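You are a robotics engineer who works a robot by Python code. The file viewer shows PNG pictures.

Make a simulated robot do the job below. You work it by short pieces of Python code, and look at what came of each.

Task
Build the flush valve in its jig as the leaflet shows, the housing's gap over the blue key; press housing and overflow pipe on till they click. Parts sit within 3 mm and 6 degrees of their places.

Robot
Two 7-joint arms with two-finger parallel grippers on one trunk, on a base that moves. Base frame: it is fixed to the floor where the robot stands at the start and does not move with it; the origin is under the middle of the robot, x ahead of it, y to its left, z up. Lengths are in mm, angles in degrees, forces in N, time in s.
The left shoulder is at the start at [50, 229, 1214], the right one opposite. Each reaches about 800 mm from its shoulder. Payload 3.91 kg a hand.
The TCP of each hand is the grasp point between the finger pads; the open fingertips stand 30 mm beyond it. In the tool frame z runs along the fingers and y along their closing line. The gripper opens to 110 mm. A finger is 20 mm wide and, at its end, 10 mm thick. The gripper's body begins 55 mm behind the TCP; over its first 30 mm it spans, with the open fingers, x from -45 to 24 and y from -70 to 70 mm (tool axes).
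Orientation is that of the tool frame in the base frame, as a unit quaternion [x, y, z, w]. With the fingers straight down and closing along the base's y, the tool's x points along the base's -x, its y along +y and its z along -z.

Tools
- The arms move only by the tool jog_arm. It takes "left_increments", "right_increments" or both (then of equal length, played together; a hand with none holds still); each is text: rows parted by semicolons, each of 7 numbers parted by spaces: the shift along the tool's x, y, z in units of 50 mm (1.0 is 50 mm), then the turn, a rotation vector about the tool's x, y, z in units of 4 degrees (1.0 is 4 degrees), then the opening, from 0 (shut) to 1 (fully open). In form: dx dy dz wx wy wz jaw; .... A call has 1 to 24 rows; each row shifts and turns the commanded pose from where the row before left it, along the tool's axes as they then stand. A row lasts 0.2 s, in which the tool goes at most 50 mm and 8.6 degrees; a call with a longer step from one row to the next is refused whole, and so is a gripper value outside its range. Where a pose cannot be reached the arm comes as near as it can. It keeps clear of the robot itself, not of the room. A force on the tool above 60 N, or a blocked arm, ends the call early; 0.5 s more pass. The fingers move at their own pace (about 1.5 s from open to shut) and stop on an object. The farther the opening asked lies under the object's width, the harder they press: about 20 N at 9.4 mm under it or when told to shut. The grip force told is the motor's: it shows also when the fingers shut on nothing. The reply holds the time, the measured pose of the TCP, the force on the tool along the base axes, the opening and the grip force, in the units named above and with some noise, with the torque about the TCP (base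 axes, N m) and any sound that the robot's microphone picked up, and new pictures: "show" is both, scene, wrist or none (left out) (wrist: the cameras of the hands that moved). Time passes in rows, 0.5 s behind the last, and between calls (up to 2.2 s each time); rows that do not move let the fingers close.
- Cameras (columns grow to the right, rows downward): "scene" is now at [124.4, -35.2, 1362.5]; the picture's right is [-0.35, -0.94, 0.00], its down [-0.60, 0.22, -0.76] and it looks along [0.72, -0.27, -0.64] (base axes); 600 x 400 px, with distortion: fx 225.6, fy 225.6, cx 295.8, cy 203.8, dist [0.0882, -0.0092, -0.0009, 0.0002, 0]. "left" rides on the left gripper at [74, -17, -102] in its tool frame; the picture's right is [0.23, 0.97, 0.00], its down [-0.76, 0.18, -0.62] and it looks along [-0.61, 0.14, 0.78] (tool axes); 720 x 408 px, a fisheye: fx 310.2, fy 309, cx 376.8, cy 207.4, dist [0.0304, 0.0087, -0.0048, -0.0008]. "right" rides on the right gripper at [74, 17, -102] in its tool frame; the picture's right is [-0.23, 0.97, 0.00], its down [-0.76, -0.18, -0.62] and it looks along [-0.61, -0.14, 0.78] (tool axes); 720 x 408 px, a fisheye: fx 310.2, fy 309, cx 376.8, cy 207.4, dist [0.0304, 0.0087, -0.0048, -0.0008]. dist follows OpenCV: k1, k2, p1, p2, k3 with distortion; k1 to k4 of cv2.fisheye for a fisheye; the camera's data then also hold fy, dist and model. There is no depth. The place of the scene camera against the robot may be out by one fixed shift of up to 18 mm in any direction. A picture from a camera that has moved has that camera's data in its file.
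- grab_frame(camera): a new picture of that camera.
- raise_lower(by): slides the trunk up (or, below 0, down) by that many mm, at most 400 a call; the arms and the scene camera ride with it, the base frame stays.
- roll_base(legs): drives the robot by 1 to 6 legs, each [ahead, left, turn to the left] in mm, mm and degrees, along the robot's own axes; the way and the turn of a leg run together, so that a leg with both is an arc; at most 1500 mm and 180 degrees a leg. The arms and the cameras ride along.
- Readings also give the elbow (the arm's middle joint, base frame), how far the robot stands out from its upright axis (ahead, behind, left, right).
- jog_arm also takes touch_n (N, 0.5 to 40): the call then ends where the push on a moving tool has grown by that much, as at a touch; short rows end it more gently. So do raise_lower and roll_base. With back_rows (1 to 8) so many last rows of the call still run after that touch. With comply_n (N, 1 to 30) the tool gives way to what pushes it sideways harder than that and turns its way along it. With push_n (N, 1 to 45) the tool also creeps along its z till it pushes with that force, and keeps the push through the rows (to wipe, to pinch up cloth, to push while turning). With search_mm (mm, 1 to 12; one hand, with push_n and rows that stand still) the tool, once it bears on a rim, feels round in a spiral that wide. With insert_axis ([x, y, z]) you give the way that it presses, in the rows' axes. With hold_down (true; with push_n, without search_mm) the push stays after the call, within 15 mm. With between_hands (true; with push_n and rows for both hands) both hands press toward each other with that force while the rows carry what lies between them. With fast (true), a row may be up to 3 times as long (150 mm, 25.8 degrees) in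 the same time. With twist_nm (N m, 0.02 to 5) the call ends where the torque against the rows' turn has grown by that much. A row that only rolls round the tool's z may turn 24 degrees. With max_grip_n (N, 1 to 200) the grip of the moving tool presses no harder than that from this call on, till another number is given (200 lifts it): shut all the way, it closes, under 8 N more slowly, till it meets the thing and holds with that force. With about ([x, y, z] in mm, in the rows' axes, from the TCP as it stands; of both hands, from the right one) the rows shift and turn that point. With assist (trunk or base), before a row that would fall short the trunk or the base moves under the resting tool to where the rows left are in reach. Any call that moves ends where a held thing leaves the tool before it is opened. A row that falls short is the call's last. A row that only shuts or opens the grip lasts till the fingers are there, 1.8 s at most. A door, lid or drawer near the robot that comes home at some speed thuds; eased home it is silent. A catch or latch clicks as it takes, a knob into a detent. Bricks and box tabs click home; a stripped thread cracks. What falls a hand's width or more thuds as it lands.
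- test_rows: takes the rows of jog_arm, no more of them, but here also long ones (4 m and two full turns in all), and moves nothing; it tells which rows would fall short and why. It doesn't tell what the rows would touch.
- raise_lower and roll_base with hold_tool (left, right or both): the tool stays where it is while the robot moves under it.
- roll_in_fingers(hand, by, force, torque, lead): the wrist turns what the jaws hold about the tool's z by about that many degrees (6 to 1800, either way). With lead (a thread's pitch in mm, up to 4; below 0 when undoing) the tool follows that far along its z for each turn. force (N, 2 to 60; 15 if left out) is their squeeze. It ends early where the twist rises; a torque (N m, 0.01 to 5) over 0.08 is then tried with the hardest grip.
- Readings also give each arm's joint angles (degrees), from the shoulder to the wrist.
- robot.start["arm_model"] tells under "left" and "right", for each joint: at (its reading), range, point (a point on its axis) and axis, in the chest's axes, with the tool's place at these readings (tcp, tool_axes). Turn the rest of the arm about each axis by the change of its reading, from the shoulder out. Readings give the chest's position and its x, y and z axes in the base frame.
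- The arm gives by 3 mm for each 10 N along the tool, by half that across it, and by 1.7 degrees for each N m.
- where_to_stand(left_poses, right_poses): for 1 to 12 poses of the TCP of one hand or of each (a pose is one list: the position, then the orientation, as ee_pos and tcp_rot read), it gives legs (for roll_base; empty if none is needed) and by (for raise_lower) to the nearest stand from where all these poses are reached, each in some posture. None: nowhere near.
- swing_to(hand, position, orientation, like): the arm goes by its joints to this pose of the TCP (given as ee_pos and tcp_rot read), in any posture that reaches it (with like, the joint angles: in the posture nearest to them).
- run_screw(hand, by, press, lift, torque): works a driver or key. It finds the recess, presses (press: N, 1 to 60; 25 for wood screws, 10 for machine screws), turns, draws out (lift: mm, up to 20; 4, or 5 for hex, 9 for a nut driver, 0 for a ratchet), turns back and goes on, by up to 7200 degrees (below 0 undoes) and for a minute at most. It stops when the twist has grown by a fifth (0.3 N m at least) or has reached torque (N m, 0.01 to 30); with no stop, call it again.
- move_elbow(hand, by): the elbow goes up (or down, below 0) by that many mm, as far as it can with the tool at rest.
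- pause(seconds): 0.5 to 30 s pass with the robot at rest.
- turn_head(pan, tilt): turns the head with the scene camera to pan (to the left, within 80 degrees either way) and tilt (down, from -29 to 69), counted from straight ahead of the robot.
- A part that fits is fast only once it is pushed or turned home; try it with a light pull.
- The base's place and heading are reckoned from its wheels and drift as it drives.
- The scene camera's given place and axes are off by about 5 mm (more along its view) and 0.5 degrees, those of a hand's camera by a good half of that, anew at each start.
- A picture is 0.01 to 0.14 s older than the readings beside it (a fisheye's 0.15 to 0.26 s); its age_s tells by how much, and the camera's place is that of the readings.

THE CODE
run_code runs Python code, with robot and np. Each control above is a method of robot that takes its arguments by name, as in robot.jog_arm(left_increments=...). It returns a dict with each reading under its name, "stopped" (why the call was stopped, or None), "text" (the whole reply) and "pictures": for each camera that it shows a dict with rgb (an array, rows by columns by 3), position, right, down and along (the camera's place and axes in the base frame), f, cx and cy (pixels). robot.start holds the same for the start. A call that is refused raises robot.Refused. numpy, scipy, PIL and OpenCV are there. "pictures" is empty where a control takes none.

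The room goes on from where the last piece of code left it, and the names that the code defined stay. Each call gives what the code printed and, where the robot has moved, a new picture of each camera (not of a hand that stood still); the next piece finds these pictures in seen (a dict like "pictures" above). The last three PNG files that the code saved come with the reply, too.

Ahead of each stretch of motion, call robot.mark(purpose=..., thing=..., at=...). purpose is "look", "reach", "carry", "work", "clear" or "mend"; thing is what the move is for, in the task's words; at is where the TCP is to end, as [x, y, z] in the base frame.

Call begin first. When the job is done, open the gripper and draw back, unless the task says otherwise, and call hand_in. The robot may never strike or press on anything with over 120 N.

Request:
begin()

```text
The code runs in /workdir/runs/start0.
time_s: 0.0
left_ee_pos: [352.8, 5.7, 1193.3]
left_tcp_rot: [0.0, 1.0, 0.0, 0.0]
left_ft_force: [0.4, -0.1, 1.2]
left_ft_torque: [-0.01, -0.03, -0.01]
left_gripper_width: 110.1
left_finger_force: 0.1
left_joint angles: [110.9, 16.8, -81.0, 102.8, -66.9, 99.6, -90.5]
left_elbow: [332.5, 300.6, 1323.7]
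right_ee_pos: [305.0, -282.5, 1169.5]
right_tcp_rot: [0.001, 1.0, -0.001, 0.001]
right_ft_force: [0.5, 0.9, -0.6]
right_ft_torque: [0.01, 0.01, 0.02]
right_gripper_width: 110.0
right_finger_force: 0.0
right_joint angles: [-5.7, 122.3, 25.8, 128.9, -53.7, 83.1, -134.2]
right_elbow: [87.3, -487.4, 1386.3]
trunk travel left (down, up): [-434.0, 69.0]
robot x, y, heading: [2.9, -0.6, -0.0]
stands out: [405.0, 295.0, 354.0, 560.0]
chest position: [-0.7, 0.7, 1213.5]
chest axes: [[1.0, 0.0, 0.0], [0.0, 1.0, 0.0], [0.0, 0.0, 1.0]]
head pan, tilt: [-20.3, 40.1]
at 0 s; pictures: scene, right, left
```

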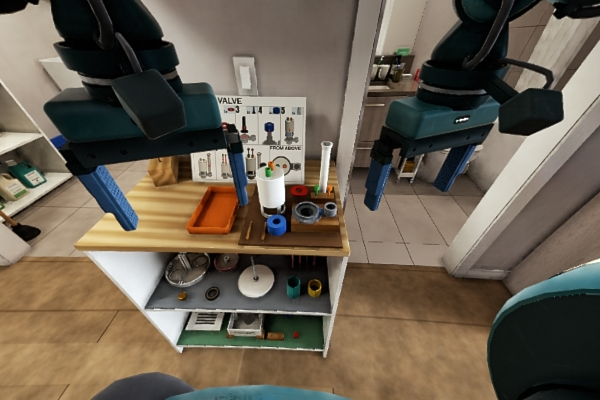

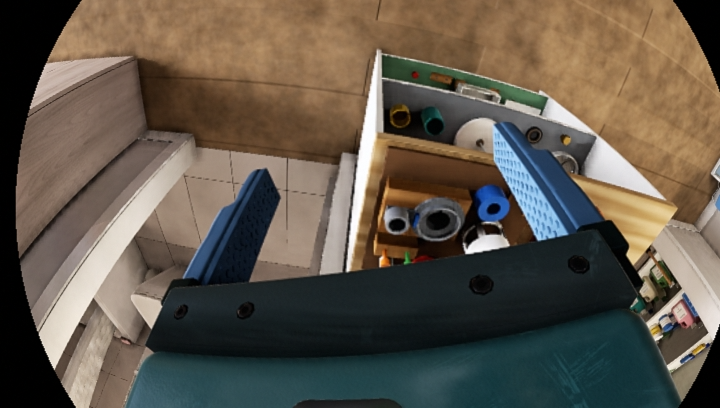

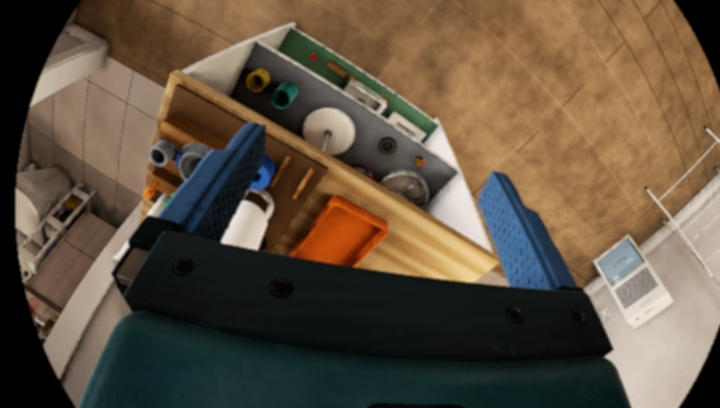

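```python
from PIL import Image
import cv2
print(robot.start.keys())
for k,v in robot.start.items():
    if k not in('pictures','text'): print(k,v)
P=robot.start['pictures']
for k,v in P.items():
    print(k,{a:b for a,b in v.items() if a!='rgb'})
def crop(p,box,s,name):
    im=Image.fromarray(p['rgb'] if isinstance(p,dict) else p).crop(box)
    im=im.resize((int(im.width*s),int(im.height*s)),Image.BICUBIC); im.save(name)
crop(P['scene'],(180,85,360,255),6,'a.png')
crop(P['right'],(350,130,560,290),5,'b.png')
```

```text
dict_keys(['stopped', 'text', 'time_s', 'left_ee_pos', 'left_tcp_rot', 'left_ft_force', 'left_ft_torque', 'left_gripper_width', 'left_finger_force', 'left_joint angles', 'left_elbow', 'right_ee_pos', 'right_tcp_rot', 'right_ft_force', 'right_ft_torque', 'right_gripper_width', 'right_finger_force', 'right_joint angles', 'right_elbow', 'trunk travel left (down, up)', 'robot x, y, heading', 'stands out', 'chest position', 'chest axes', 'head pan, tilt', 'pictures', 'arm_model'])
stopped None
time_s 0.0
left_ee_pos [352.8, 5.7, 1193.3]
left_tcp_rot [0.0, 1.0, 0.0, 0.0]
left_ft_force [0.4, -0.1, 1.2]
left_ft_torque [-0.01, -0.03, -0.01]
left_gripper_width 110.1
left_finger_force 0.1
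left_joint angles [110.9, 16.8, -81.0, 102.8, -66.9, 99.6, -90.5]
left_elbow [332.5, 300.6, 1323.7]
right_ee_pos [305.0, -282.5, 1169.5]
right_tcp_rot [0.001, 1.0, -0.001, 0.001]
right_ft_force [0.5, 0.9, -0.6]
right_ft_torque [0.01, 0.01, 0.02]
right_gripper_width 110.0
right_finger_force 0.0
right_joint angles [-5.7, 122.3, 25.8, 128.9, -53.7, 83.1, -134.2]
right_elbow [87.3, -487.4, 1386.3]
trunk travel left (down, up) [-434.0, 69.0]
robot x, y, heading [2.9, -0.6, -0.0]
stands out [405.0, 295.0, 354.0, 560.0]
chest position [-0.7, 0.7, 1213.5]
chest axes [[1.0, 0.0, 0.0], [0.0, 1.0, 0.0], [0.0, 0.0, 1.0]]
head pan, tilt [-20.3, 40.1]
arm_model {'left': {'at': [110.87, 16.81, -81.02, 102.75, -66.88, 99.55, -90.46], 'range': [[-66.0, 170.0], [-23.0, 147.0], [-147.0, 147.0], [2.0, 144.0], [-164.0, 164.0], [-115.0, 115.0], [-172.0, 172.0]], 'point': [[50.0, 164.6, 0.0], [50.0, 229.0, 0.0], [133.2, 255.9, 31.7], [331.5, 299.7, 110.7], [350.7, 206.5, 134.4], [352.5, 5.4, 168.3], [352.5, 5.4, 113.3]], 'axis': [[0.0, -1.0, 0.0], [-0.3562, 0.0, 0.9344], [-0.8945, -0.2891, -0.341], [0.394, -0.1494, -0.9069], [-0.0086, 0.9861, -0.1662], [1.0, 0.0087, 0.0], [0.0, 0.0003, 1.0]], 'slides': [False, False, False, False, False, False, False], 'tcp': [352.5, 5.3, -21.7], 'tool_axes': [[-1.0, -0.0007, 0.0], [-0.0007, 1.0, -0.0003], [0.0, -0.0003, -1.0]]}, 'right': {'at': [-5.73, 122.29, 25.78, 128.94, -53.74, 83.1, -134.19], 'range': [[-66.0, 170.0], [-23.0, 147.0], [-147.0, 147.0], [2.0, 144.0], [-164.0, 164.0], [-115.0, 115.0], [-172.0, 172.0]], 'point': [[50.0, -164.6, 0.0], [50.0, -229.0, 0.0], [55.0, -307.6, 49.4], [85.2, -486.4, 170.3], [164.2, -428.3, 170.6], [305.3, -283.1, 146.2], [305.3, -283.0, 91.2]], 'axis': [[0.0, -1.0, 0.0], [-0.995, 0.0, 0.0998], [0.0533, -0.8454, 0.5315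], [-0.3568, 0.481, 0.8008], [0.692, 0.712, -0.1194], [-0.7171, 0.697, 0.0004], [0.0002, 0.0008, -1.0]], 'slides': [False, False, False, False, False, False, False], 'tcp': [305.4, -282.9, -43.8], 'tool_axes': [[-1.0, -0.0001, -0.0002], [-0.0001, 1.0, 0.0008], [0.0002, 0.0008, -1.0]]}}
scene {'position': array([ 124.4,  -35.2, 1362.5]), 'right': array([-0.3467, -0.938 ,  0.    ]), 'down': array([-0.6045,  0.2234, -0.7647]), 'along': array([ 0.7172, -0.2651, -0.6444]), 'f': 225.6, 'cx': 295.8, 'cy': 203.8, 'fy': 225.6, 'dist': array([ 0.0882, -0.0092, -0.0009,  0.0002,  0.    ]), 'model': 'radial', 'age_s': 0.037}
right {'position': array([ 232. , -266. , 1272.3]), 'right': array([ 2.255e-01,  9.743e-01, -8.000e-04]), 'down': array([ 0.7625, -0.176 ,  0.6226]), 'along': array([ 0.6064, -0.141 , -0.7825]), 'f': 310.2, 'cx': 376.8, 'cy': 207.4, 'fy': 309.0, 'dist': array([ 0.0304,  0.0087, -0.0048, -0.0008]), 'model': 'fisheye', 'age_s': 0.224}
left {'position': array([ 279.8,  -11.3, 1294.4]), 'right': array([-2.272e-01,  9.739e-01, -1.000e-04]), 'down': array([0.762 , 0.1778, 0.6228]), 'along': array([ 0.6064,  0.1414, -0.7824]), 'f': 310.2, 'cx': 376.8, 'cy': 207.4, 'fy': 309.0, 'dist': array([ 0.0304,  0.0087, -0.0048, -0.0008]), 'model': 'fisheye', 'age_s': 0.176}
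at 0 s; pictures: a.png, b.png
```

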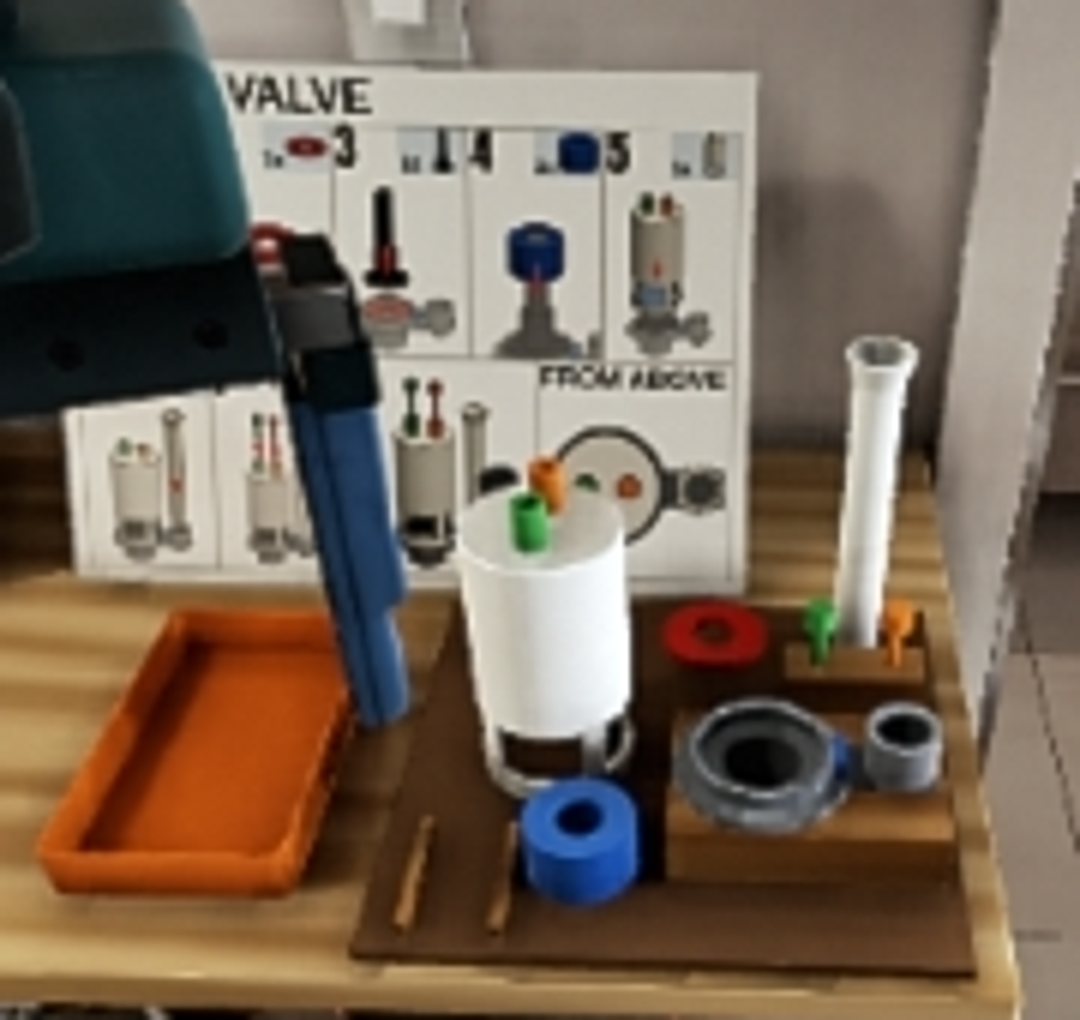

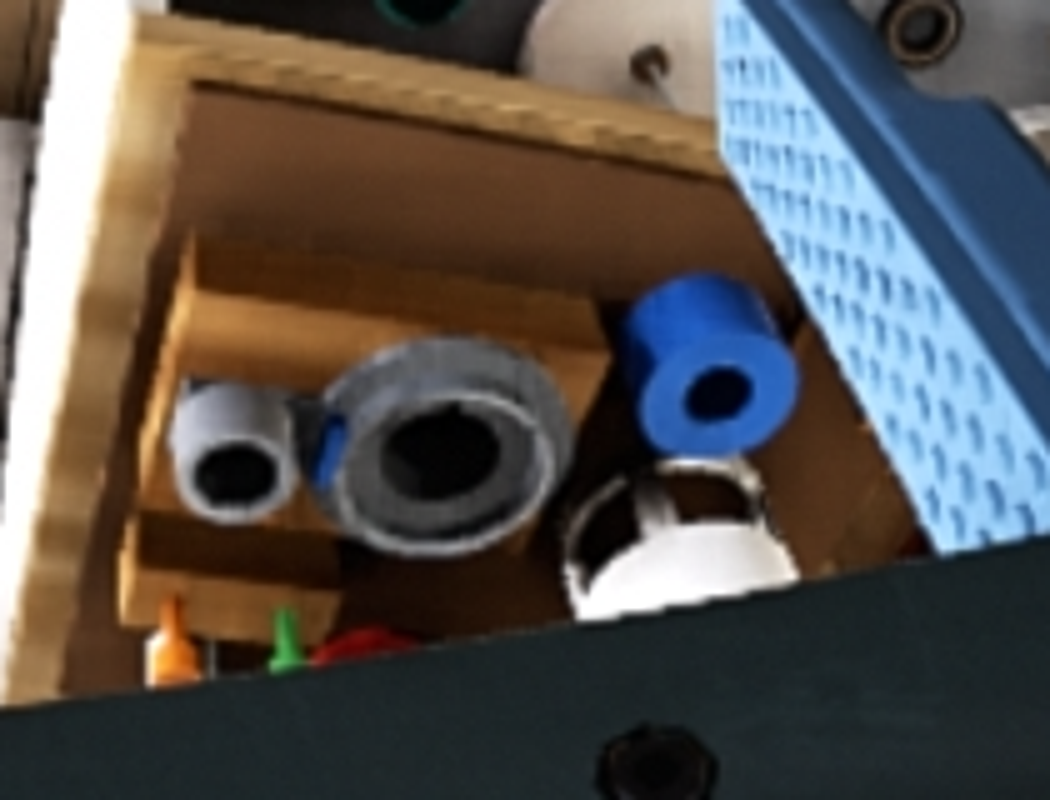

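```python
from scipy.spatial.transform import Rotation as Rot
def Kof(p): return np.array([[p['f'],0,p['cx']],[0,p.get('fy',p['f']),p['cy']],[0,0,1.]])
def Rof(p): return np.array([p['right'],p['down'],p['along']]).T
def ray(p,uv):
    uv=np.array(uv,float).reshape(-1,1,2)
    if p['model']=='fisheye': n=cv2.fisheye.undistortPoints(uv,Kof(p),np.array(p['dist'],float))
    else: n=cv2.undistortPoints(uv,Kof(p),np.array(p['dist'],float))
    n=n.reshape(-1,2); d=np.c_[n,np.ones(len(n))]@Rof(p).T
    d/=np.linalg.norm(d,axis=1)[:,None]
    return d[0] if len(d)==1 else d
def proj(p,X):
    X=np.array(X,float).reshape(-1,3); c=(X-p['position'])@Rof(p)
    if p['model']=='fisheye':
        r=np.hypot(c[:,0],c[:,1]); th=np.arctan2(r,c[:,2]); k=p['dist']
        td=th*(1+k[0]*th**2+k[1]*th**4+k[2]*th**6+k[3]*th**8)
        s=td/np.maximum(r,1e-9)
        uv=np.c_[p['f']*c[:,0]*s+p['cx'],p['fy']*c[:,1]*s+p['cy']]
    else:
        uv=cv2.projectPoints(c,np.zeros(3),np.zeros(3),Kof(p),np.array(p['dist'],float))[0].reshape(-1,2)
    return uv[0] if len(uv)==1 else uv
def onz(p,uv,z):
    d=ray(p,uv); o=p['position']
    if d.ndim==1: return o+d*(z-o[2])/d[2]
    return o+d*((z-o[2])/d[:,2])[:,None]
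def tri(obs):
    A=np.zeros((3,3));b=np.zeros(3)
    for p,uv in obs:
        d=ray(p,uv);M=np.eye(3)-np.outer(d,d);A+=M;b+=M@p['position']
    X=np.linalg.solve(A,b)
    return X.round(1),[round(float(np.linalg.norm(np.cross(X-p['position'],ray(p,uv)))),1) for p,uv in obs]
S=P['scene'];R=P['right'];L=P['left']
sa=lambda x,y:(180+x/6-.5,85+y/6-.5)
rb=lambda x,y:(350+x/5-.5,130+y/5-.5)
print('float top',tri([(S,sa(579,817)),(R,rb(718,394))]))
print('socket top',tri([(S,sa(904,726)),(R,rb(236,472))]))
print('base top',tri([(S,sa(762,748)),(R,rb(443,472))]))
print('mat corner',tri([(S,sa(975,972)),(R,rb(192,86))]))
print('green head',tri([(S,sa(820,615)),(R,rb(287,665))]))
crop(P['left'],(130,60,400,290),4,'a.png')
```

```text
float top (array([ 582.3, -146.3,  892.9]), [8.8, 8.8])
socket top (array([ 551.7, -305.2,  926.6]), [10.9, 10.9])
base top (array([ 581.9, -242.5,  907.8]), [9.5, 9.5])
mat corner (array([ 447.3, -294.8,  869.8]), [9.1, 9.1])
green head (array([ 652.3, -305.7,  921.7]), [12.9, 12.9])
at 0 s; pictures: a.png
```

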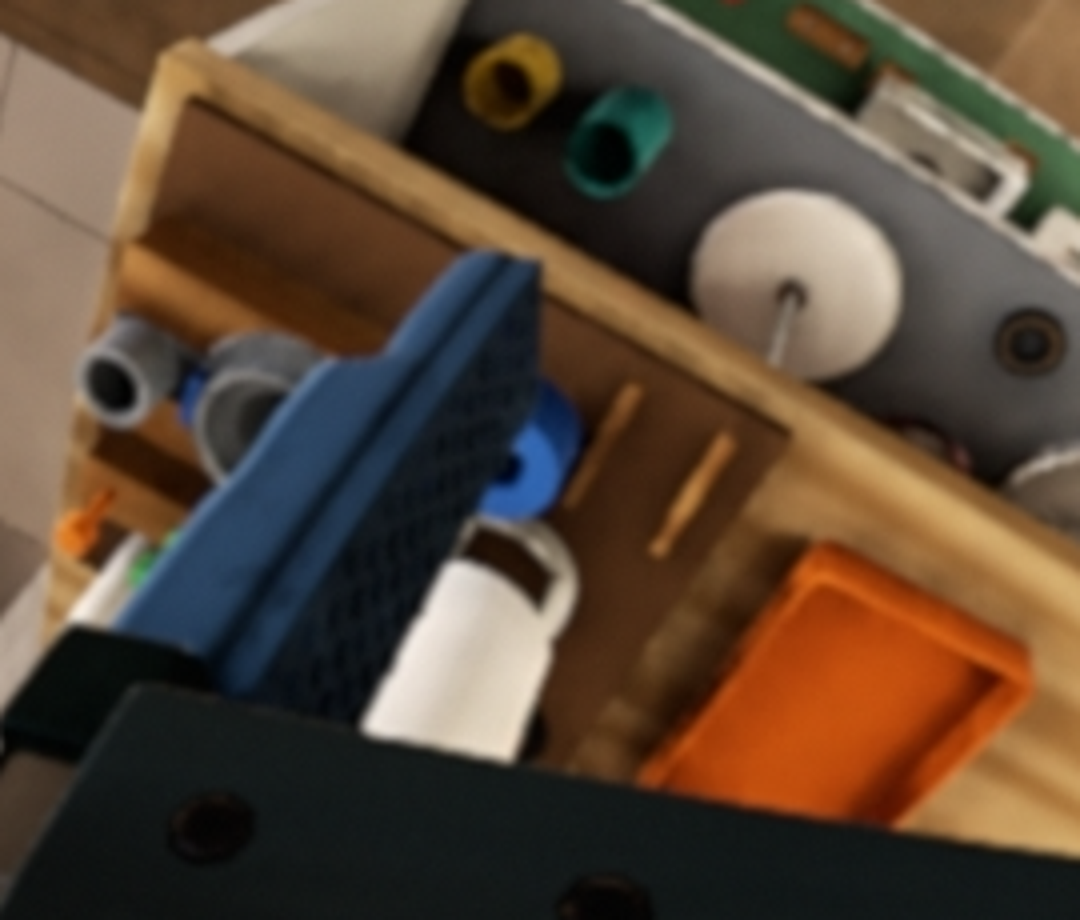

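```python
la=lambda x,y:(130+x/4-.5,60+y/4-.5)
pts={'socket':(sa(904,726),rb(236,472),la(113,384)),
'matR':(sa(975,972),rb(192,86),la(193,97)),
'float':(sa(579,817),rb(718,394),la(503,466)),
}
for k,(s,r,l) in pts.items():
    X,e=tri([(R,r),(L,l)]); d=ray(S,s); v=X-S['position']; print(k,X,e,(v-d*(v@d)).round(1))
print(tri([(S,sa(350,957)),(L,la(790,433))]))
fr=[robot.grab_frame(camera='scene') for i in range(8)]
print(fr[0].keys(), fr[0]['text'])
av=np.mean([f['pictures']['scene']['rgb'].astype(float) for f in fr],0).astype(np.uint8)
im=Image.fromarray(av).crop((185,90,315,190)).resize((1300,1000),Image.LANCZOS);im.save('a.png')
```

```text
socket [ 547.  -307.9  917.1] [1.0, 1.0] [-15.5  -3.2 -13.8]
matR [ 448.4 -299.1  850. ] [0.7, 0.7] [-15.5  -0.2 -10.4]
float [ 579.2 -146.5  883.4] [0.1, 0.1] [-12.5  -0.7 -12.4]
(array([503.8, -27.8, 939.1]), [0.0, 0.0])
dict_keys(['stopped', 'text', 'taken', 'pictures']) taken
at 0 s; pictures: a.png
```

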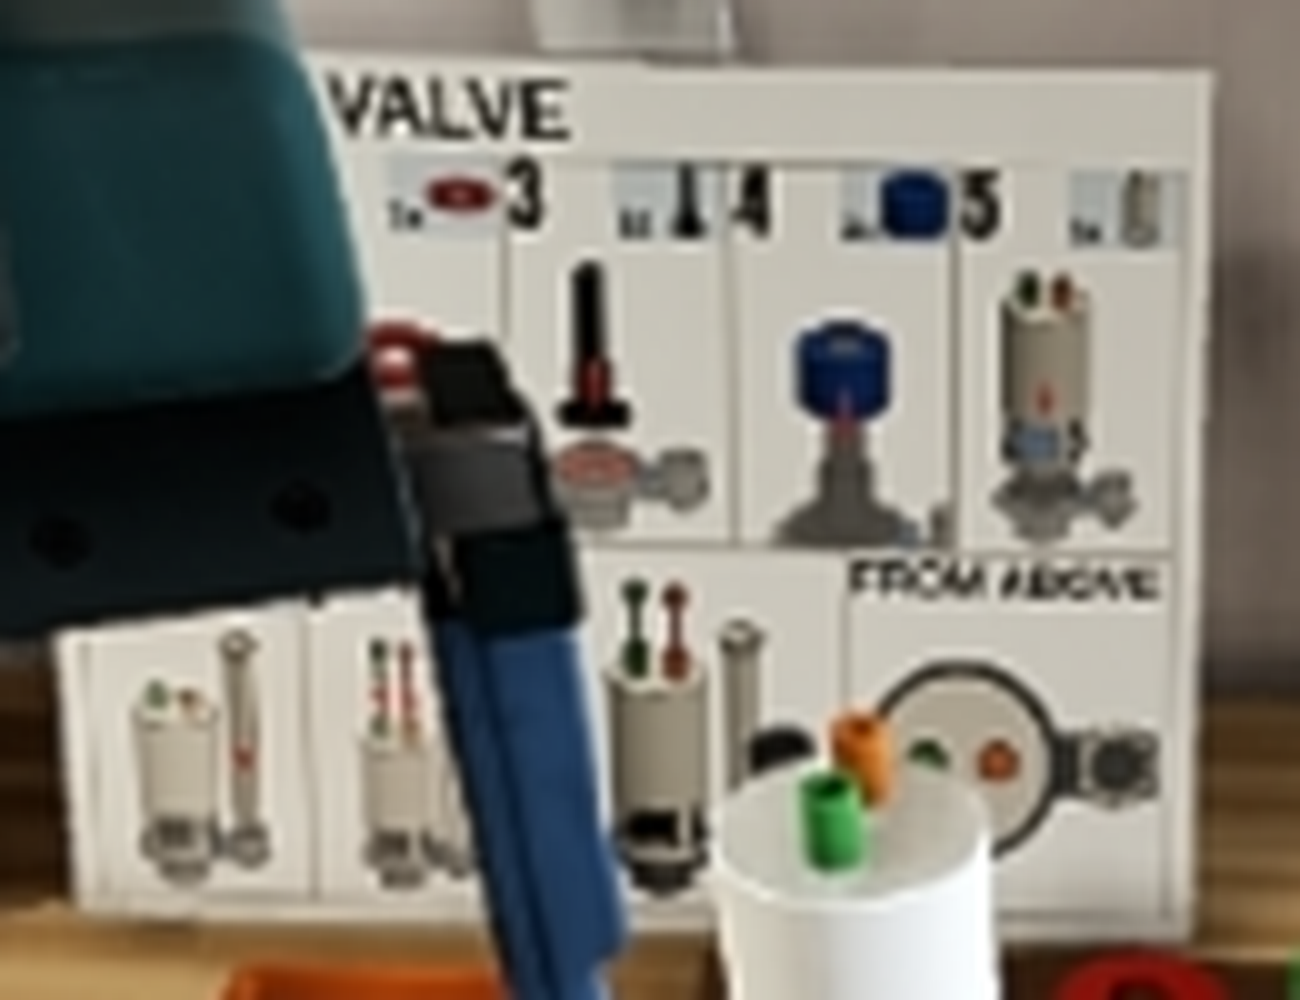

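```python
SOFF=np.array([-14.5,-1.5,-12.])
def fixS(p):
    q=dict(p);q['position']=p['position']+SOFF;return q
S2=fixS(S)
for k,uv,z in [('matFR',sa(975,972),850),('matFL',sa(350,957),850),('matBR',sa(922,610),850),('matBL',sa(455,600),850),('tabFL',(75,245),847),('tabFR',(349,250),847),('tabBR',sa(930,455),847),
  ('leafL',sa(75,580),847),('leafR',sa(745,595),847),('seal',sa(714,630),853),('hous bottom',sa(560,755),850),('float',sa(579,817),883),('base',sa(762,748),900),('sock',sa(904,726),917),('rail1',sa(405,925),850),('rail2',sa(497,925),850)]:
    print(k,onz(S2,uv,z).round(0))
print('L matFL',onz(L,la(790,433),850).round(0),'tabFL',onz(L,(499,264),847).round(0))
print('R tabFL',onz(R,(678,207),847).round(0))
q=[0,1,0,0]
print(robot.where_to_stand(right_poses=[[700,-330,1050]+q,[580,-240,1100]+q,[680,-230,880]+q,[700,-130,960]+q])['text'])
```

```text
matFR [ 448. -300.  850.]
matFL [558. -28. 850.]
matBR [ 715. -411.  850.]
matBL [ 828. -137.  850.]
tabFL [714. 374. 847.]
tabFR [ 433. -313.  847.]
tabBR [ 892. -510.  847.]
leafL [935.  84. 847.]
leafR [ 773. -314.  847.]
seal [ 737. -279.  853.]
hous bottom [ 662. -159.  850.]
float [ 578. -147.  883.]
base [ 577. -244.  900.]
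sock [ 550. -307.  917.]
rail1 [569. -56. 850.]
rail2 [553. -97. 850.]
L matFL [560. -32. 850.] tabFL [726. 383. 847.]
R tabFL [728. 385. 847.]
legs: [[225.0, 0.0, 0.0]]
by: 0.0
at 0 s; pictures: scene
```

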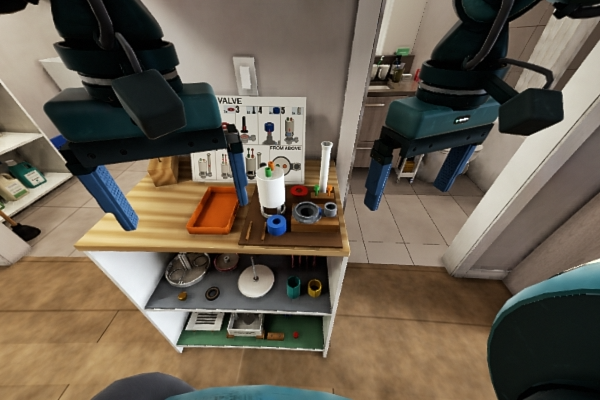

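```python
for nm,p in (('R',R),('L',L)):
    for z in (0,300):
        print(nm,z,[onz(p,(x,0),z)[:2].round(0).tolist() for x in range(200,620,60)])
last={k:v for k,v in robot.start.items()}
def upd(r):
    for k,v in r.items():
        if k not in('pictures',): last[k]=v
    return r
def pose(h): return np.array(last[h+'_ee_pos'],float),Rot.from_quat(last[h+'_tcp_rot'])
DOWN=Rot.from_quat([0,1,0,0])
def yawR(a,pitch=0): # a: yaw about base z; pitch>0 tips the fingers forward (toward -tool x)
    return Rot.from_euler('z',a,degrees=True)*DOWN*Rot.from_euler('y',-pitch,degrees=True)
jaw={'left':1.,'right':1.}
def rows_from(p0,R0,seq):
    rows=[];p=p0;Rr=R0
    for (q,Q,j) in seq:
        d=Rr.inv().apply(q-p)/50; w=np.degrees((Rr.inv()*Q).as_rotvec())/4
        rows.append(' '.join('%.4f'%x for x in [*d,*w,j])); p=q;Rr=Q
    return rows
def plan(h,wps,v=42.,wv=7.5,smooth=0.08,nmin=2):
    from scipy.ndimage import gaussian_filter1d
    p0,R0=pose(h); Ps=[p0];Rs=[R0];Js=[jaw[h]]
    for w in wps:
        Ps.append(np.array(w[0],float)); Rs.append(w[1] if len(w)>1 and w[1] is not None else Rs[-1]); Js.append(w[2] if len(w)>2 else Js[-1])
    c=[0]
    for i in range(1,len(Ps)):
        c.append(c[-1]+max(np.linalg.norm(Ps[i]-Ps[i-1])/v,np.degrees((Rs[i-1].inv()*Rs[i]).magnitude())/wv,1e-3))
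    c=np.array(c);T=c[-1];N=600;t=np.linspace(0,T,N)
    from scipy.spatial.transform import Slerp
    PP=np.array([np.interp(t,c,np.array(Ps)[:,k]) for k in range(3)]).T
    if len(Ps)>2:
        sg=min(0.45/T*N,N/8); ext=np.r_[2*PP[0]-PP[:0:-1],PP,2*PP[-1]-PP[-2::-1]]
        PP=gaussian_filter1d(ext,sg,axis=0)[N-1:2*N-1]
    n=max(nmin,int(np.ceil(T+1.0)))
    wts=np.ones(n); 
    if n>2: wts[0]=wts[-1]=.5
    s=np.cumsum(wts)/wts.sum()*T; s=np.minimum(s,T)
    sl=Slerp(c,Rot.concatenate(Rs))
    seq=[(np.array([np.interp(x,t,PP[:,k]) for k in range(3)]),sl(x),float(np.interp(x,c,Js))) for x in s]
    return rows_from(p0,R0,seq),Js[-1]
def brief(r,h='right'):
    p,Rr=pose(h); M=Rr.as_matrix()
    print('t',r.get('time_s'),'stop:',r['stopped'],'| pos',p,'yaw %.1f'%np.degrees(np.arctan2(-M[1,0],-M[0,0])),'z',M[:,2].round(3),'F',r.get(h+'_ft_force'),'T',r.get(h+'_ft_torque'),'w',r.get(h+'_gripper_width'),'g',r.get(h+'_finger_force'),'J',r.get(h+'_joint angles'))
    known=set(robot.start.keys())
    ex={k:v for k,v in r.items() if k not in known}
    if ex: print('   ',ex)
def go(h,wps,show=None,test=False,v=42.,wv=7.5,**kw):
    rows,j=plan(h,wps,v,wv)
    if test:
        print(len(rows),robot.test_rows(**{h+'_increments':';'.join(rows[:24])})['text']);return
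    for i in range(0,len(rows),24):
        a={h+'_increments':';'.join(rows[i:i+24])}
        if show and i+24>=len(rows): a['show']=show
        r=upd(robot.jog_arm(**a,**kw))
        if r['stopped']: break
    jaw[h]=j; brief(r,h); return r
go('left',[([270,320,1150],yawR(0))],test=True)
```

```text
R 0 [[6.0, -950.0], [111.0, -704.0], [189.0, -478.0], [247.0, -258.0], [290.0, -35.0], [317.0, 205.0], [330.0, 477.0]]
R 300 [[59.0, -789.0], [139.0, -601.0], [199.0, -428.0], [244.0, -260.0], [276.0, -89.0], [297.0, 94.0], [307.0, 301.0]]
L 0 [[380.0, -736.0], [365.0, -465.0], [335.0, -223.0], [290.0, 4.0], [229.0, 227.0], [146.0, 458.0], [36.0, 712.0]]
L 300 [[357.0, -568.0], [346.0, -360.0], [322.0, -174.0], [288.0, 0.0], [240.0, 172.0], [177.0, 349.0], [92.0, 544.0]]
9 every row is in reach
at 0 s; pictures: scene
```

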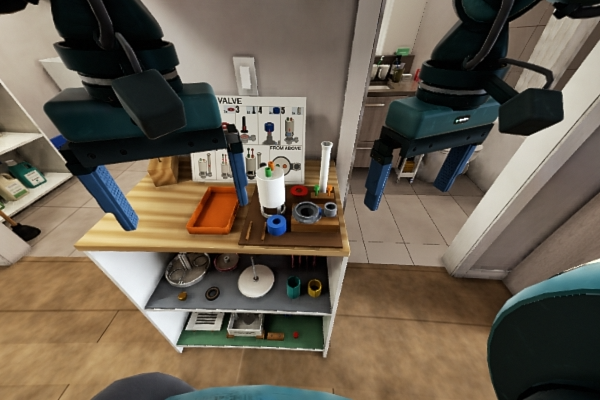

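```python
robot.mark(purpose='look',thing='leaflet',at=[200,330,1130])
go('left',[([200,330,1130],yawR(0))],test=True)
r=go('left',[([200,330,1130],yawR(0))])
print(r['text'])
def avg(cam,n=6):
    fr=[robot.grab_frame(camera=cam)['pictures'][cam] for i in range(n)]
    p=dict(fr[-1]);p['rgb']=np.mean([f['rgb'].astype(float) for f in fr],0).round().astype(np.uint8)
    for k in ('position','right','down','along'): p[k]=np.mean([f[k] for f in fr],0)
    return p
S1=avg('scene')
Image.fromarray(S1['rgb']).crop((180,90,310,190)).resize((1300,1000),Image.LANCZOS).save('a.png')
```

```text
10 left hand would fall short: row 8, 9, 10 (row 8: joint 4 at its end (1 is at the shoulder); short by 35.0 mm and 0.0 degrees; the last pose is in reach with the trunk moved by -50.0 mm; with assist the robot looks for a place from which the rows are in reach)
t 2.1 stop: None | pos [ 240.5  248.  1147. ] yaw -0.1 z [-0.004 -0.002 -1.   ] F [-0.2, 0.2, 0.5] T [0.03, 0.02, -0.02] w 110.1 g 0.0 J [105.4, 73.8, -71.6, 144.0, -59.6, 105.1, -104.9]
    {'left hand out of reach, approached as far as the arm can': 'row 8 (row 8: joint 4 at its end (1 is at the shoulder); short by 31.0 mm and 0.0 degrees)', "left joints allow a turn about the tool's z of": [70.0, -280.0]}
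time_s: 2.1
left_ee_pos: [240.5, 248.0, 1147.0]
left_tcp_rot: [0.001, 1.0, -0.001, -0.002]
left_ft_force: [-0.2, 0.2, 0.5]
left_ft_torque: [0.03, 0.02, -0.02]
left_gripper_width: 110.1
left_finger_force: 0.0
left_joint angles: [105.4, 73.8, -71.6, 144.0, -59.6, 105.1, -104.9]
left_elbow: [149.7, 520.4, 1249.2]
left hand out of reach, approached as far as the arm can: row 8 (row 8: joint 4 at its end (1 is at the shoulder); short by 31.0 mm and 0.0 degrees)
right_ee_pos: [305.2, -282.8, 1169.4]
right_tcp_rot: [0.001, 1.0, 0.0, 0.001]
right_ft_force: [-0.9, 0.2, -0.4]
right_ft_torque: [-0.01, 0.02, -0.01]
right_gripper_width: 110.0
right_finger_force: 0.2
right_joint angles: [-5.8, 122.2, 25.7, 129.0, -53.9, 83.0, -134.2]
right_elbow: [87.2, -487.8, 1384.7]
left joints allow a turn about the tool's z of: [70.0, -280.0]
trunk travel left (down, up): [-434.0, 69.0]
robot x, y, heading: [2.9, -0.7, -0.0]
stands out: [354.0, 295.0, 581.0, 561.0]
chest position: [-0.0, -0.4, 1214.7]
chest axes: [[1.0, -0.0001, -0.0002], [0.0001, 1.0, 0.0003], [0.0002, -0.0003, 1.0]]
head pan, tilt: [-20.3, 40.1]
at 2 s; pictures: scene, left, a.png
```

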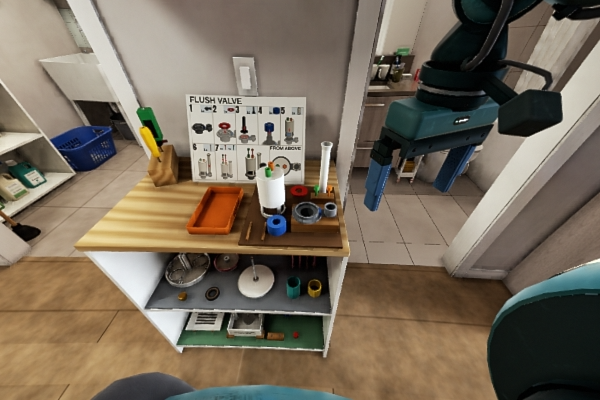

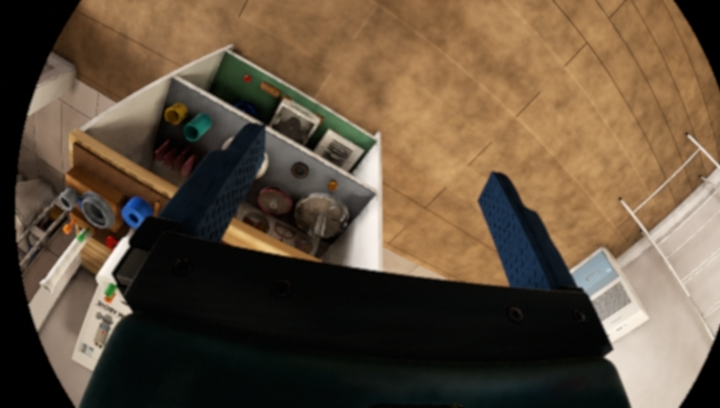

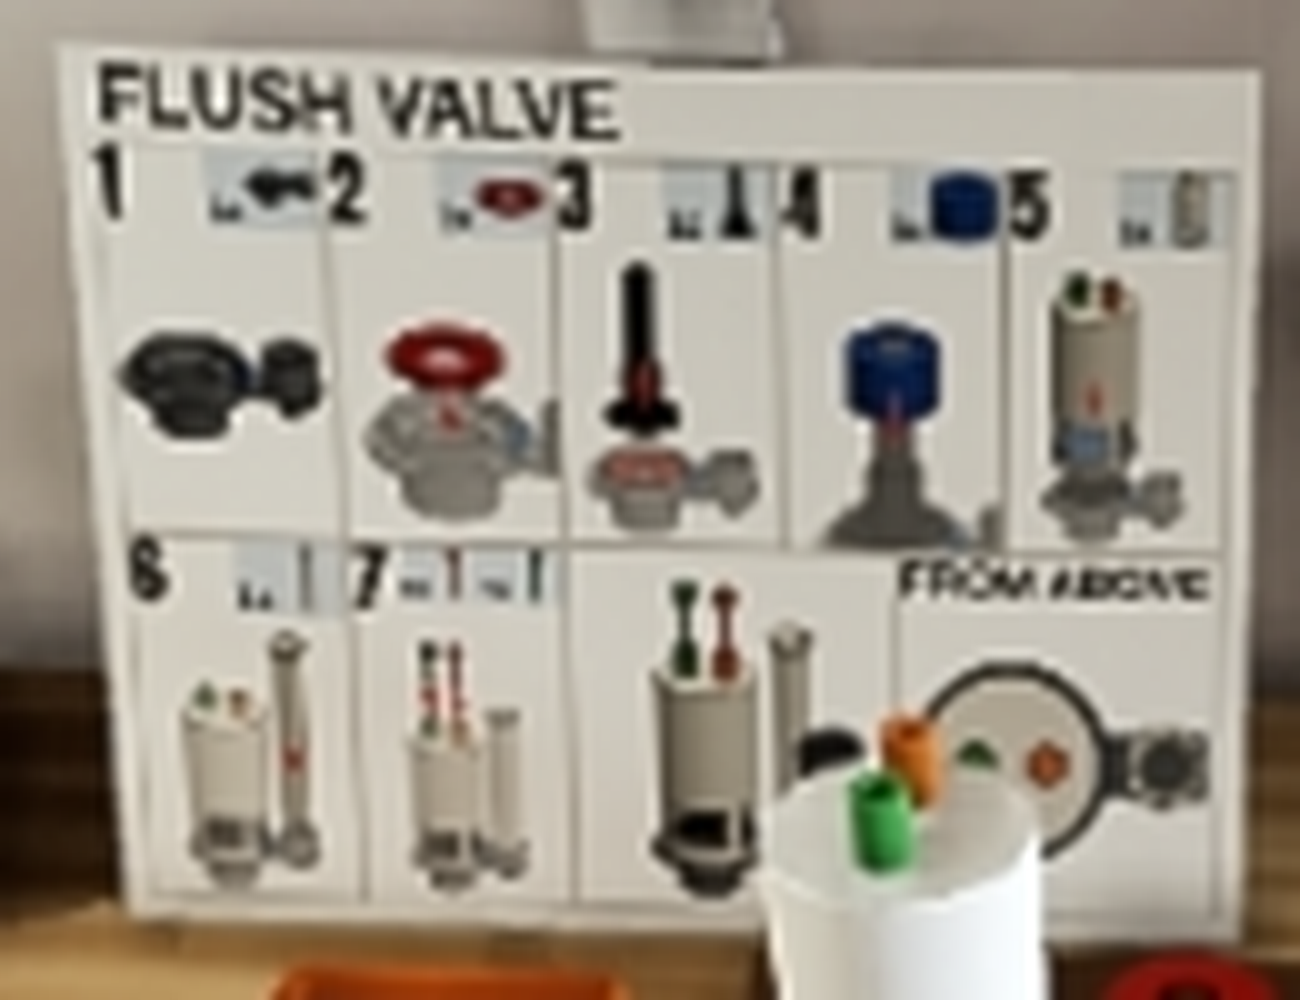

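```python
TH=-22.4
U=np.array([np.cos(np.radians(TH)),np.sin(np.radians(TH)),0]);V=np.array([-U[1],U[0],0]);Z=np.array([0,0,1.])
def B(u,v,z): return u*U+v*V+z*Z
def Tb(X): 
    X=np.array(X,float); return np.stack([X@U,X@V,X@Z],-1).round(1)
robot.mark(purpose='reach',thing='seal',at=B(485,-112,1169).round().tolist())
r=upd(robot.roll_base(legs=[[208,133,TH]]));print(r['text'])
S3=avg('scene');R3=avg('right');L3=avg('left')
print(S3['position'])
crop(S3,(150,80,420,310),4.5,'a.png');crop(R3,(350,70,620,290),4.5,'b.png');crop(L3,(30,90,300,400),3.5,'c.png')
```

```text
time_s: 4.2
left_ee_pos: [542.8, 221.3, 1146.4]
left_tcp_rot: [0.2, 0.98, -0.001, -0.003]
left_ft_force: [0.3, 0.2, 0.1]
left_ft_torque: [-0.01, -0.02, 0.0]
left_gripper_width: 110.1
left_finger_force: 0.0
left_joint angles: [105.4, 73.6, -71.7, 143.8, -59.6, 105.2, -104.9]
left_elbow: [564.8, 507.0, 1249.5]
right_ee_pos: [394.1, -291.6, 1170.4]
right_tcp_rot: [0.2, 0.98, 0.0, 0.0]
right_ft_force: [-0.2, 0.3, 0.8]
right_ft_torque: [0.03, 0.03, -0.01]
right_gripper_width: 110.0
right_finger_force: 0.0
right_joint angles: [-5.8, 122.3, 25.7, 129.0, -53.9, 83.0, -134.1]
right_elbow: [111.0, -392.1, 1384.3]
trunk travel left (down, up): [-435.0, 68.0]
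robot x, y, heading: [226.6, 87.7, -22.9]
stands out: [354.0, 295.0, 582.0, 560.0]
chest position: [224.9, 88.6, 1215.0]
chest axes: [[0.9199, -0.3921, -0.0005], [0.3921, 0.9199, -0.0003], [0.0006, 0.0001, 1.0]]
head pan, tilt: [-20.3, 40.1]
[ 325.8    7.  1363.3]
at 4 s; pictures: scene, right, left, a.png, b.png, c.png
```

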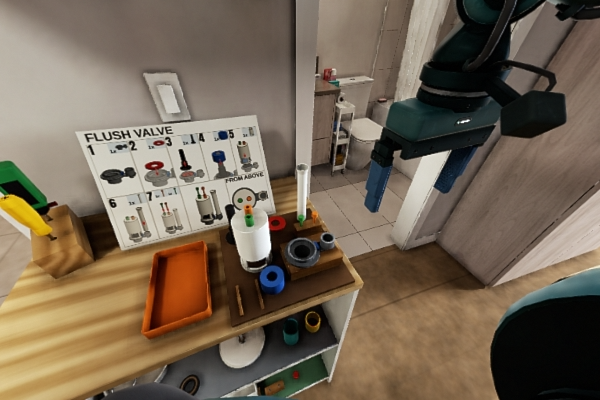

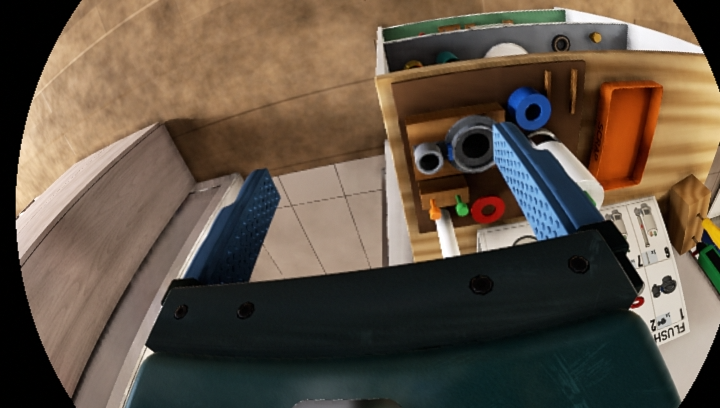

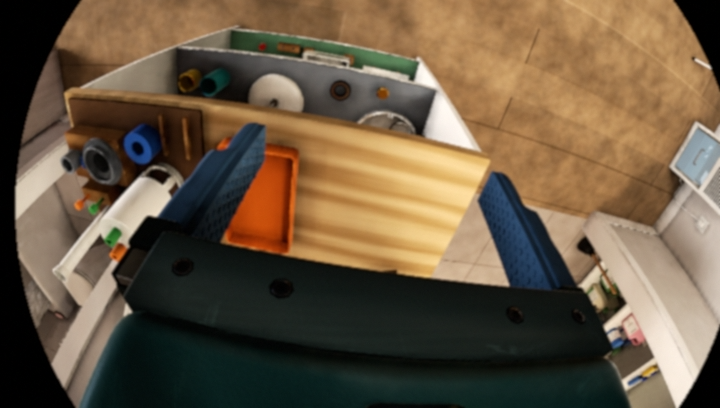

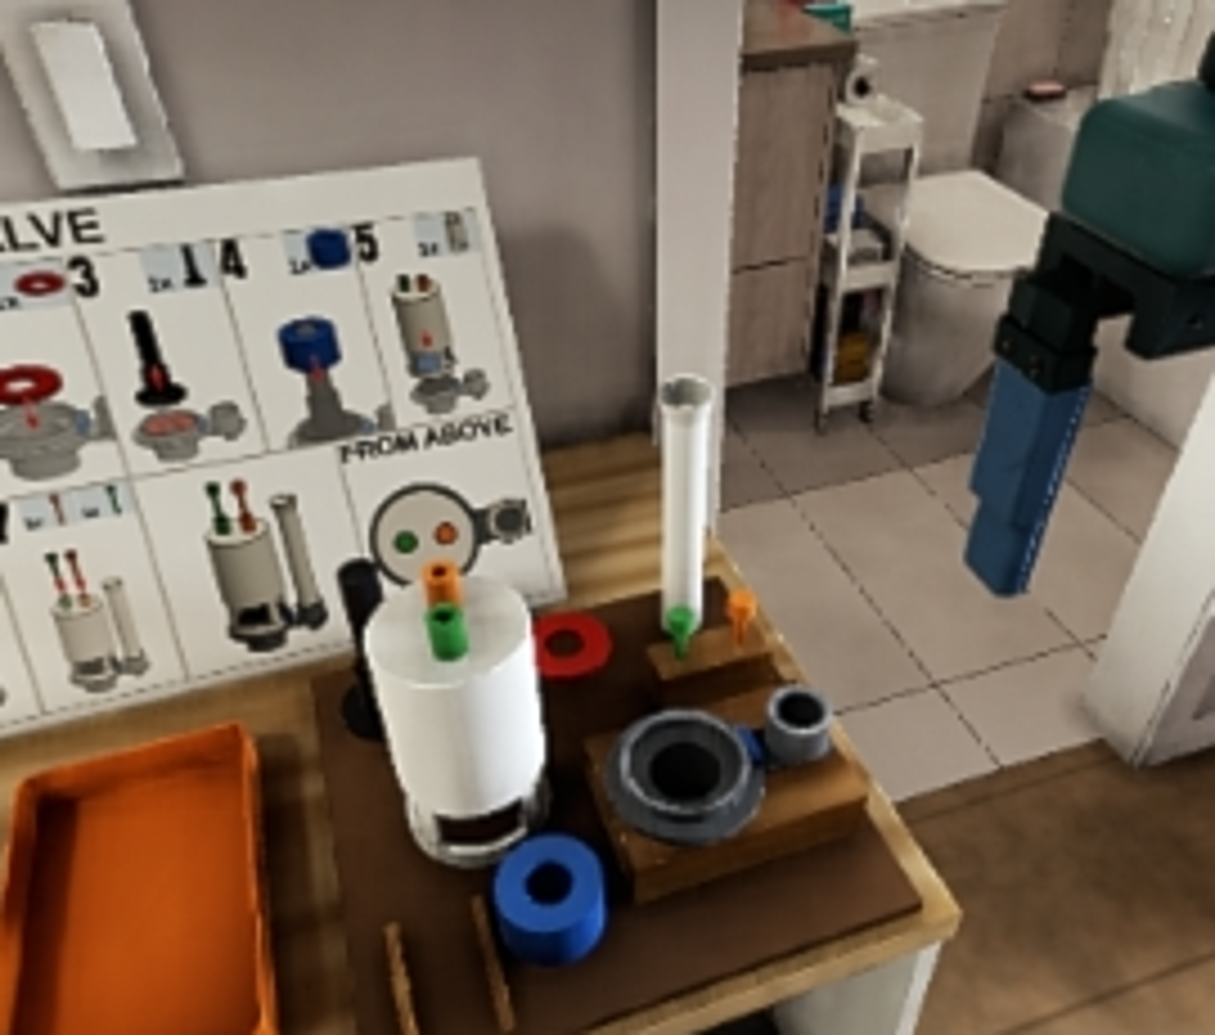

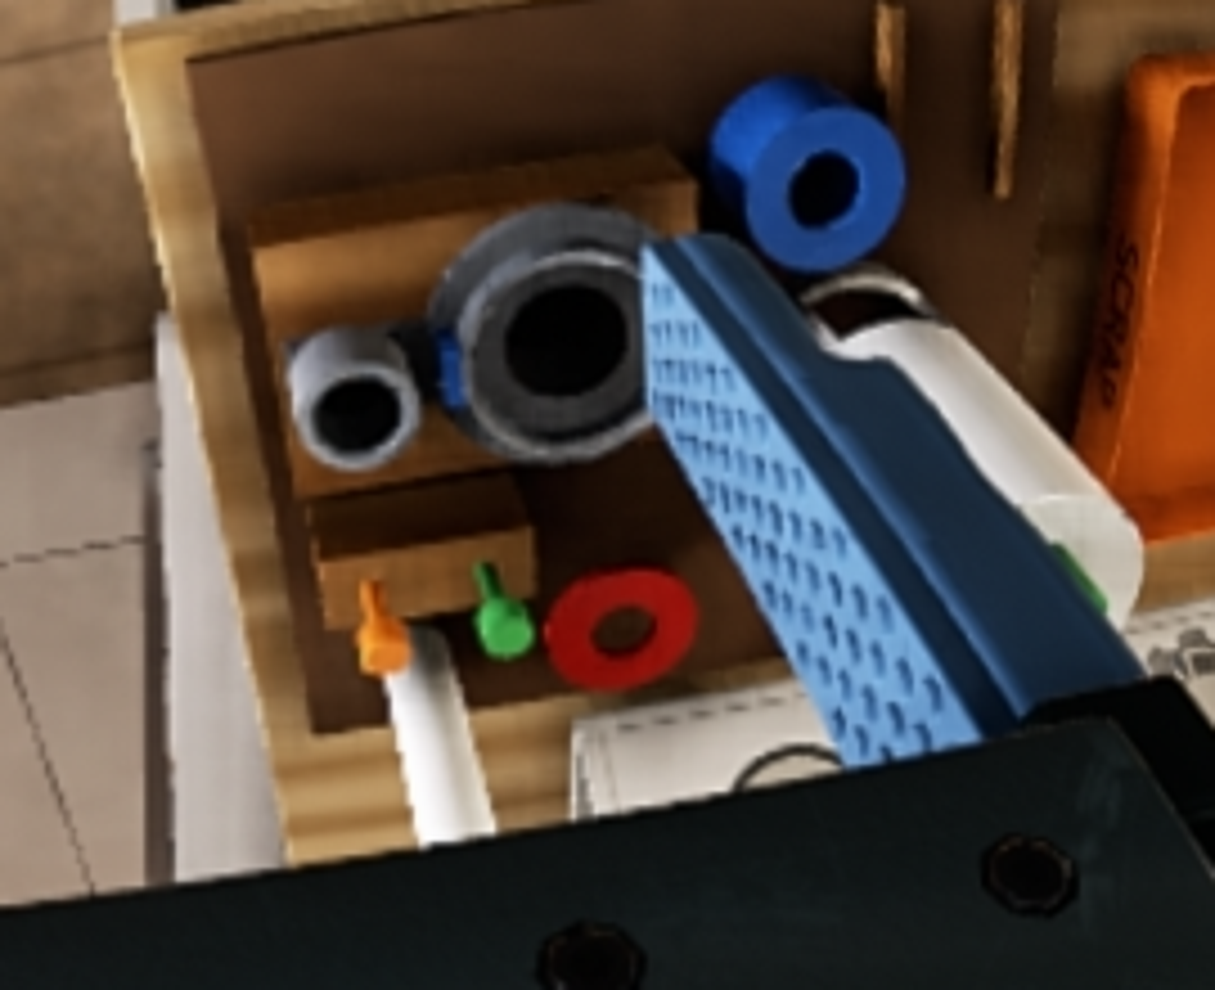

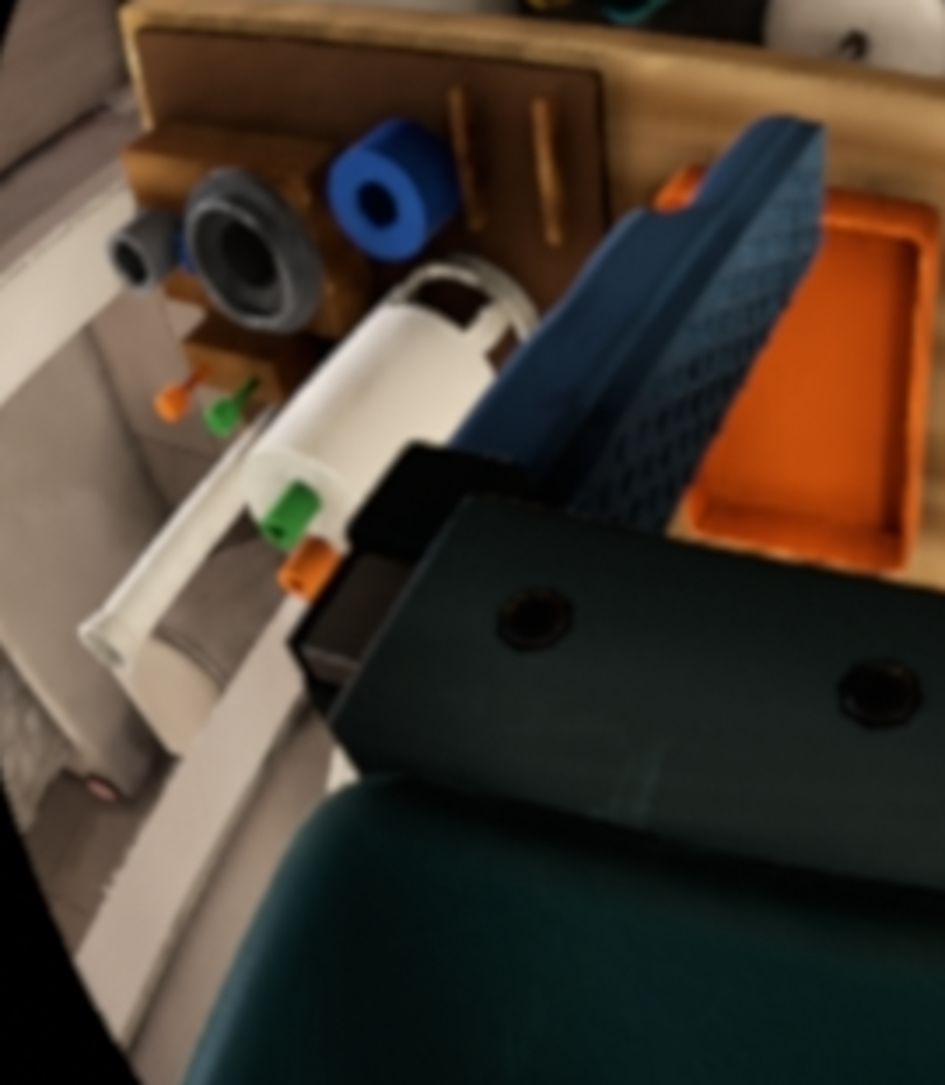

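```python
s3=lambda x,y:(150+x/4.5-.5,80+y/4.5-.5)
r3=lambda x,y:(350+x/4.5-.5,70+y/4.5-.5)
l3=lambda x,y:(30+x/3.5-.5,90+y/3.5-.5)
O={'socket':(s3(799,709),r3(357,414),l3(129,262)),
'float':(s3(549,881),r3(824,189),l3(378,206)),
'base':(s3(683,759),r3(568,352),l3(238,257)),
'matFR':(s3(921,906),r3(188,62),l3(138,30)),
'ghead':(s3(680,615),r3(507,636),l3(218,421)),
'ohead':(s3(741,597),r3(385,655),l3(168,405)),
'pipetop':(s3(686,391),None,l3(104,650)),
'gtube':(s3(445,613),None,l3(277,533)),
'otube':(s3(440,571),None,l3(293,581)),
'seal':(s3(563,643),r3(623,631),None),
'matBR':(s3(720,577),r3(312,735),None),
'leafBR':(s3(566,600),r3(574,718),None),
}
A=np.zeros((3,3));b=np.zeros(3)
for k,(s,r_,l) in O.items():
    if r_ and l:
        X,e=tri([(R3,r_),(L3,l)]);d=ray(S3,s);M=np.eye(3)-np.outer(d,d);v=M@(X-S3['position']);A+=M;b+=v
        print(k,Tb(X),e,Tb(v))
SOFF=np.linalg.solve(A+0.02*np.eye(3),b);print(SOFF)
S3f=fixS(S3)
for k,(s,r_,l) in O.items():
    X,e=tri([(c,x) for c,x in ((S3f,s),(R3,r_),(L3,l)) if x]);print(k,Tb(X),e)
print('leaf TL',[ (Tb(X),e) for X,e in [tri([(S3f,(75,132)),(R3,(692,333))])]])
print('leaf BL',[ (Tb(X),e) for X,e in [tri([(S3f,(122,250)),(R3,(656,195))])]])
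print('stem top',[ (Tb(X),e) for X,e in [tri([(S3f,s3(357,570)),(S2,sa(497,476))])]])
crop(S3,(70,110,280,255),6,'a.png');crop(S3,(215,160,345,300),8,'b.png')
```

```text
socket [617.  -81.7 922.3] [1.1, 1.1] [-11.   -1.3  -7.8]
float [584.2  76.1 893.2] [0.2, 0.2] [-9.5 -1.2 -5.9]
base [617.2 -14.2 905.9] [0.7, 0.7] [-12.9  -2.9  -8.6]
matFR [ 522.4 -108.4  857.7] [1.8, 1.8] [-9.   1.9 -5.1]
ghead [705.1 -45.4 929.8] [0.3, 0.3] [-9.8 -2.2 -8.7]
ohead [703.7 -85.9 929.2] [0.3, 0.3] [-11.6  -1.8 -10.5]
[ -6.96241619  -1.08003172 -14.14648212]
socket [617.1 -81.5 922.3] [0.5, 1.2, 1.1]
float [583.8  75.5 892.9] [1.4, 0.6, 0.9]
base [617.8 -13.6 906.3] [1.7, 0.5, 1.5]
matFR [ 522.1 -109.   857.5] [1.1, 1.5, 2.3]
ghead [704.8 -45.2 929.5] [0.8, 0.2, 0.7]
ohead [704.1 -85.8 929.5] [1.0, 0.7, 0.2]
pipetop [ 763.4  -70.3 1046.3] [0.8, 0.8]
gtube [ 650.    95.9 1026.7] [0.9, 0.9]
otube [ 678.9   92.  1027.4] [0.4, 0.4]
seal [772.4  12.  862.9] [0.3, 0.3]
matBR [ 803.5 -117.8  855.8] [0.0, 0.0]
leafBR [828.7  -6.3 848.6] [0.7, 0.7]
leaf TL [(array([ 973.8,  409.1, 1123.2]), [8.2, 8.2])]
leaf BL [(array([817.4, 405.5, 870.1]), [5.0, 5.0])]
stem top [(array([727.1, 131.4, 996.4]), [3.7, 3.7])]
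at 4 s; pictures: a.png, b.png
```

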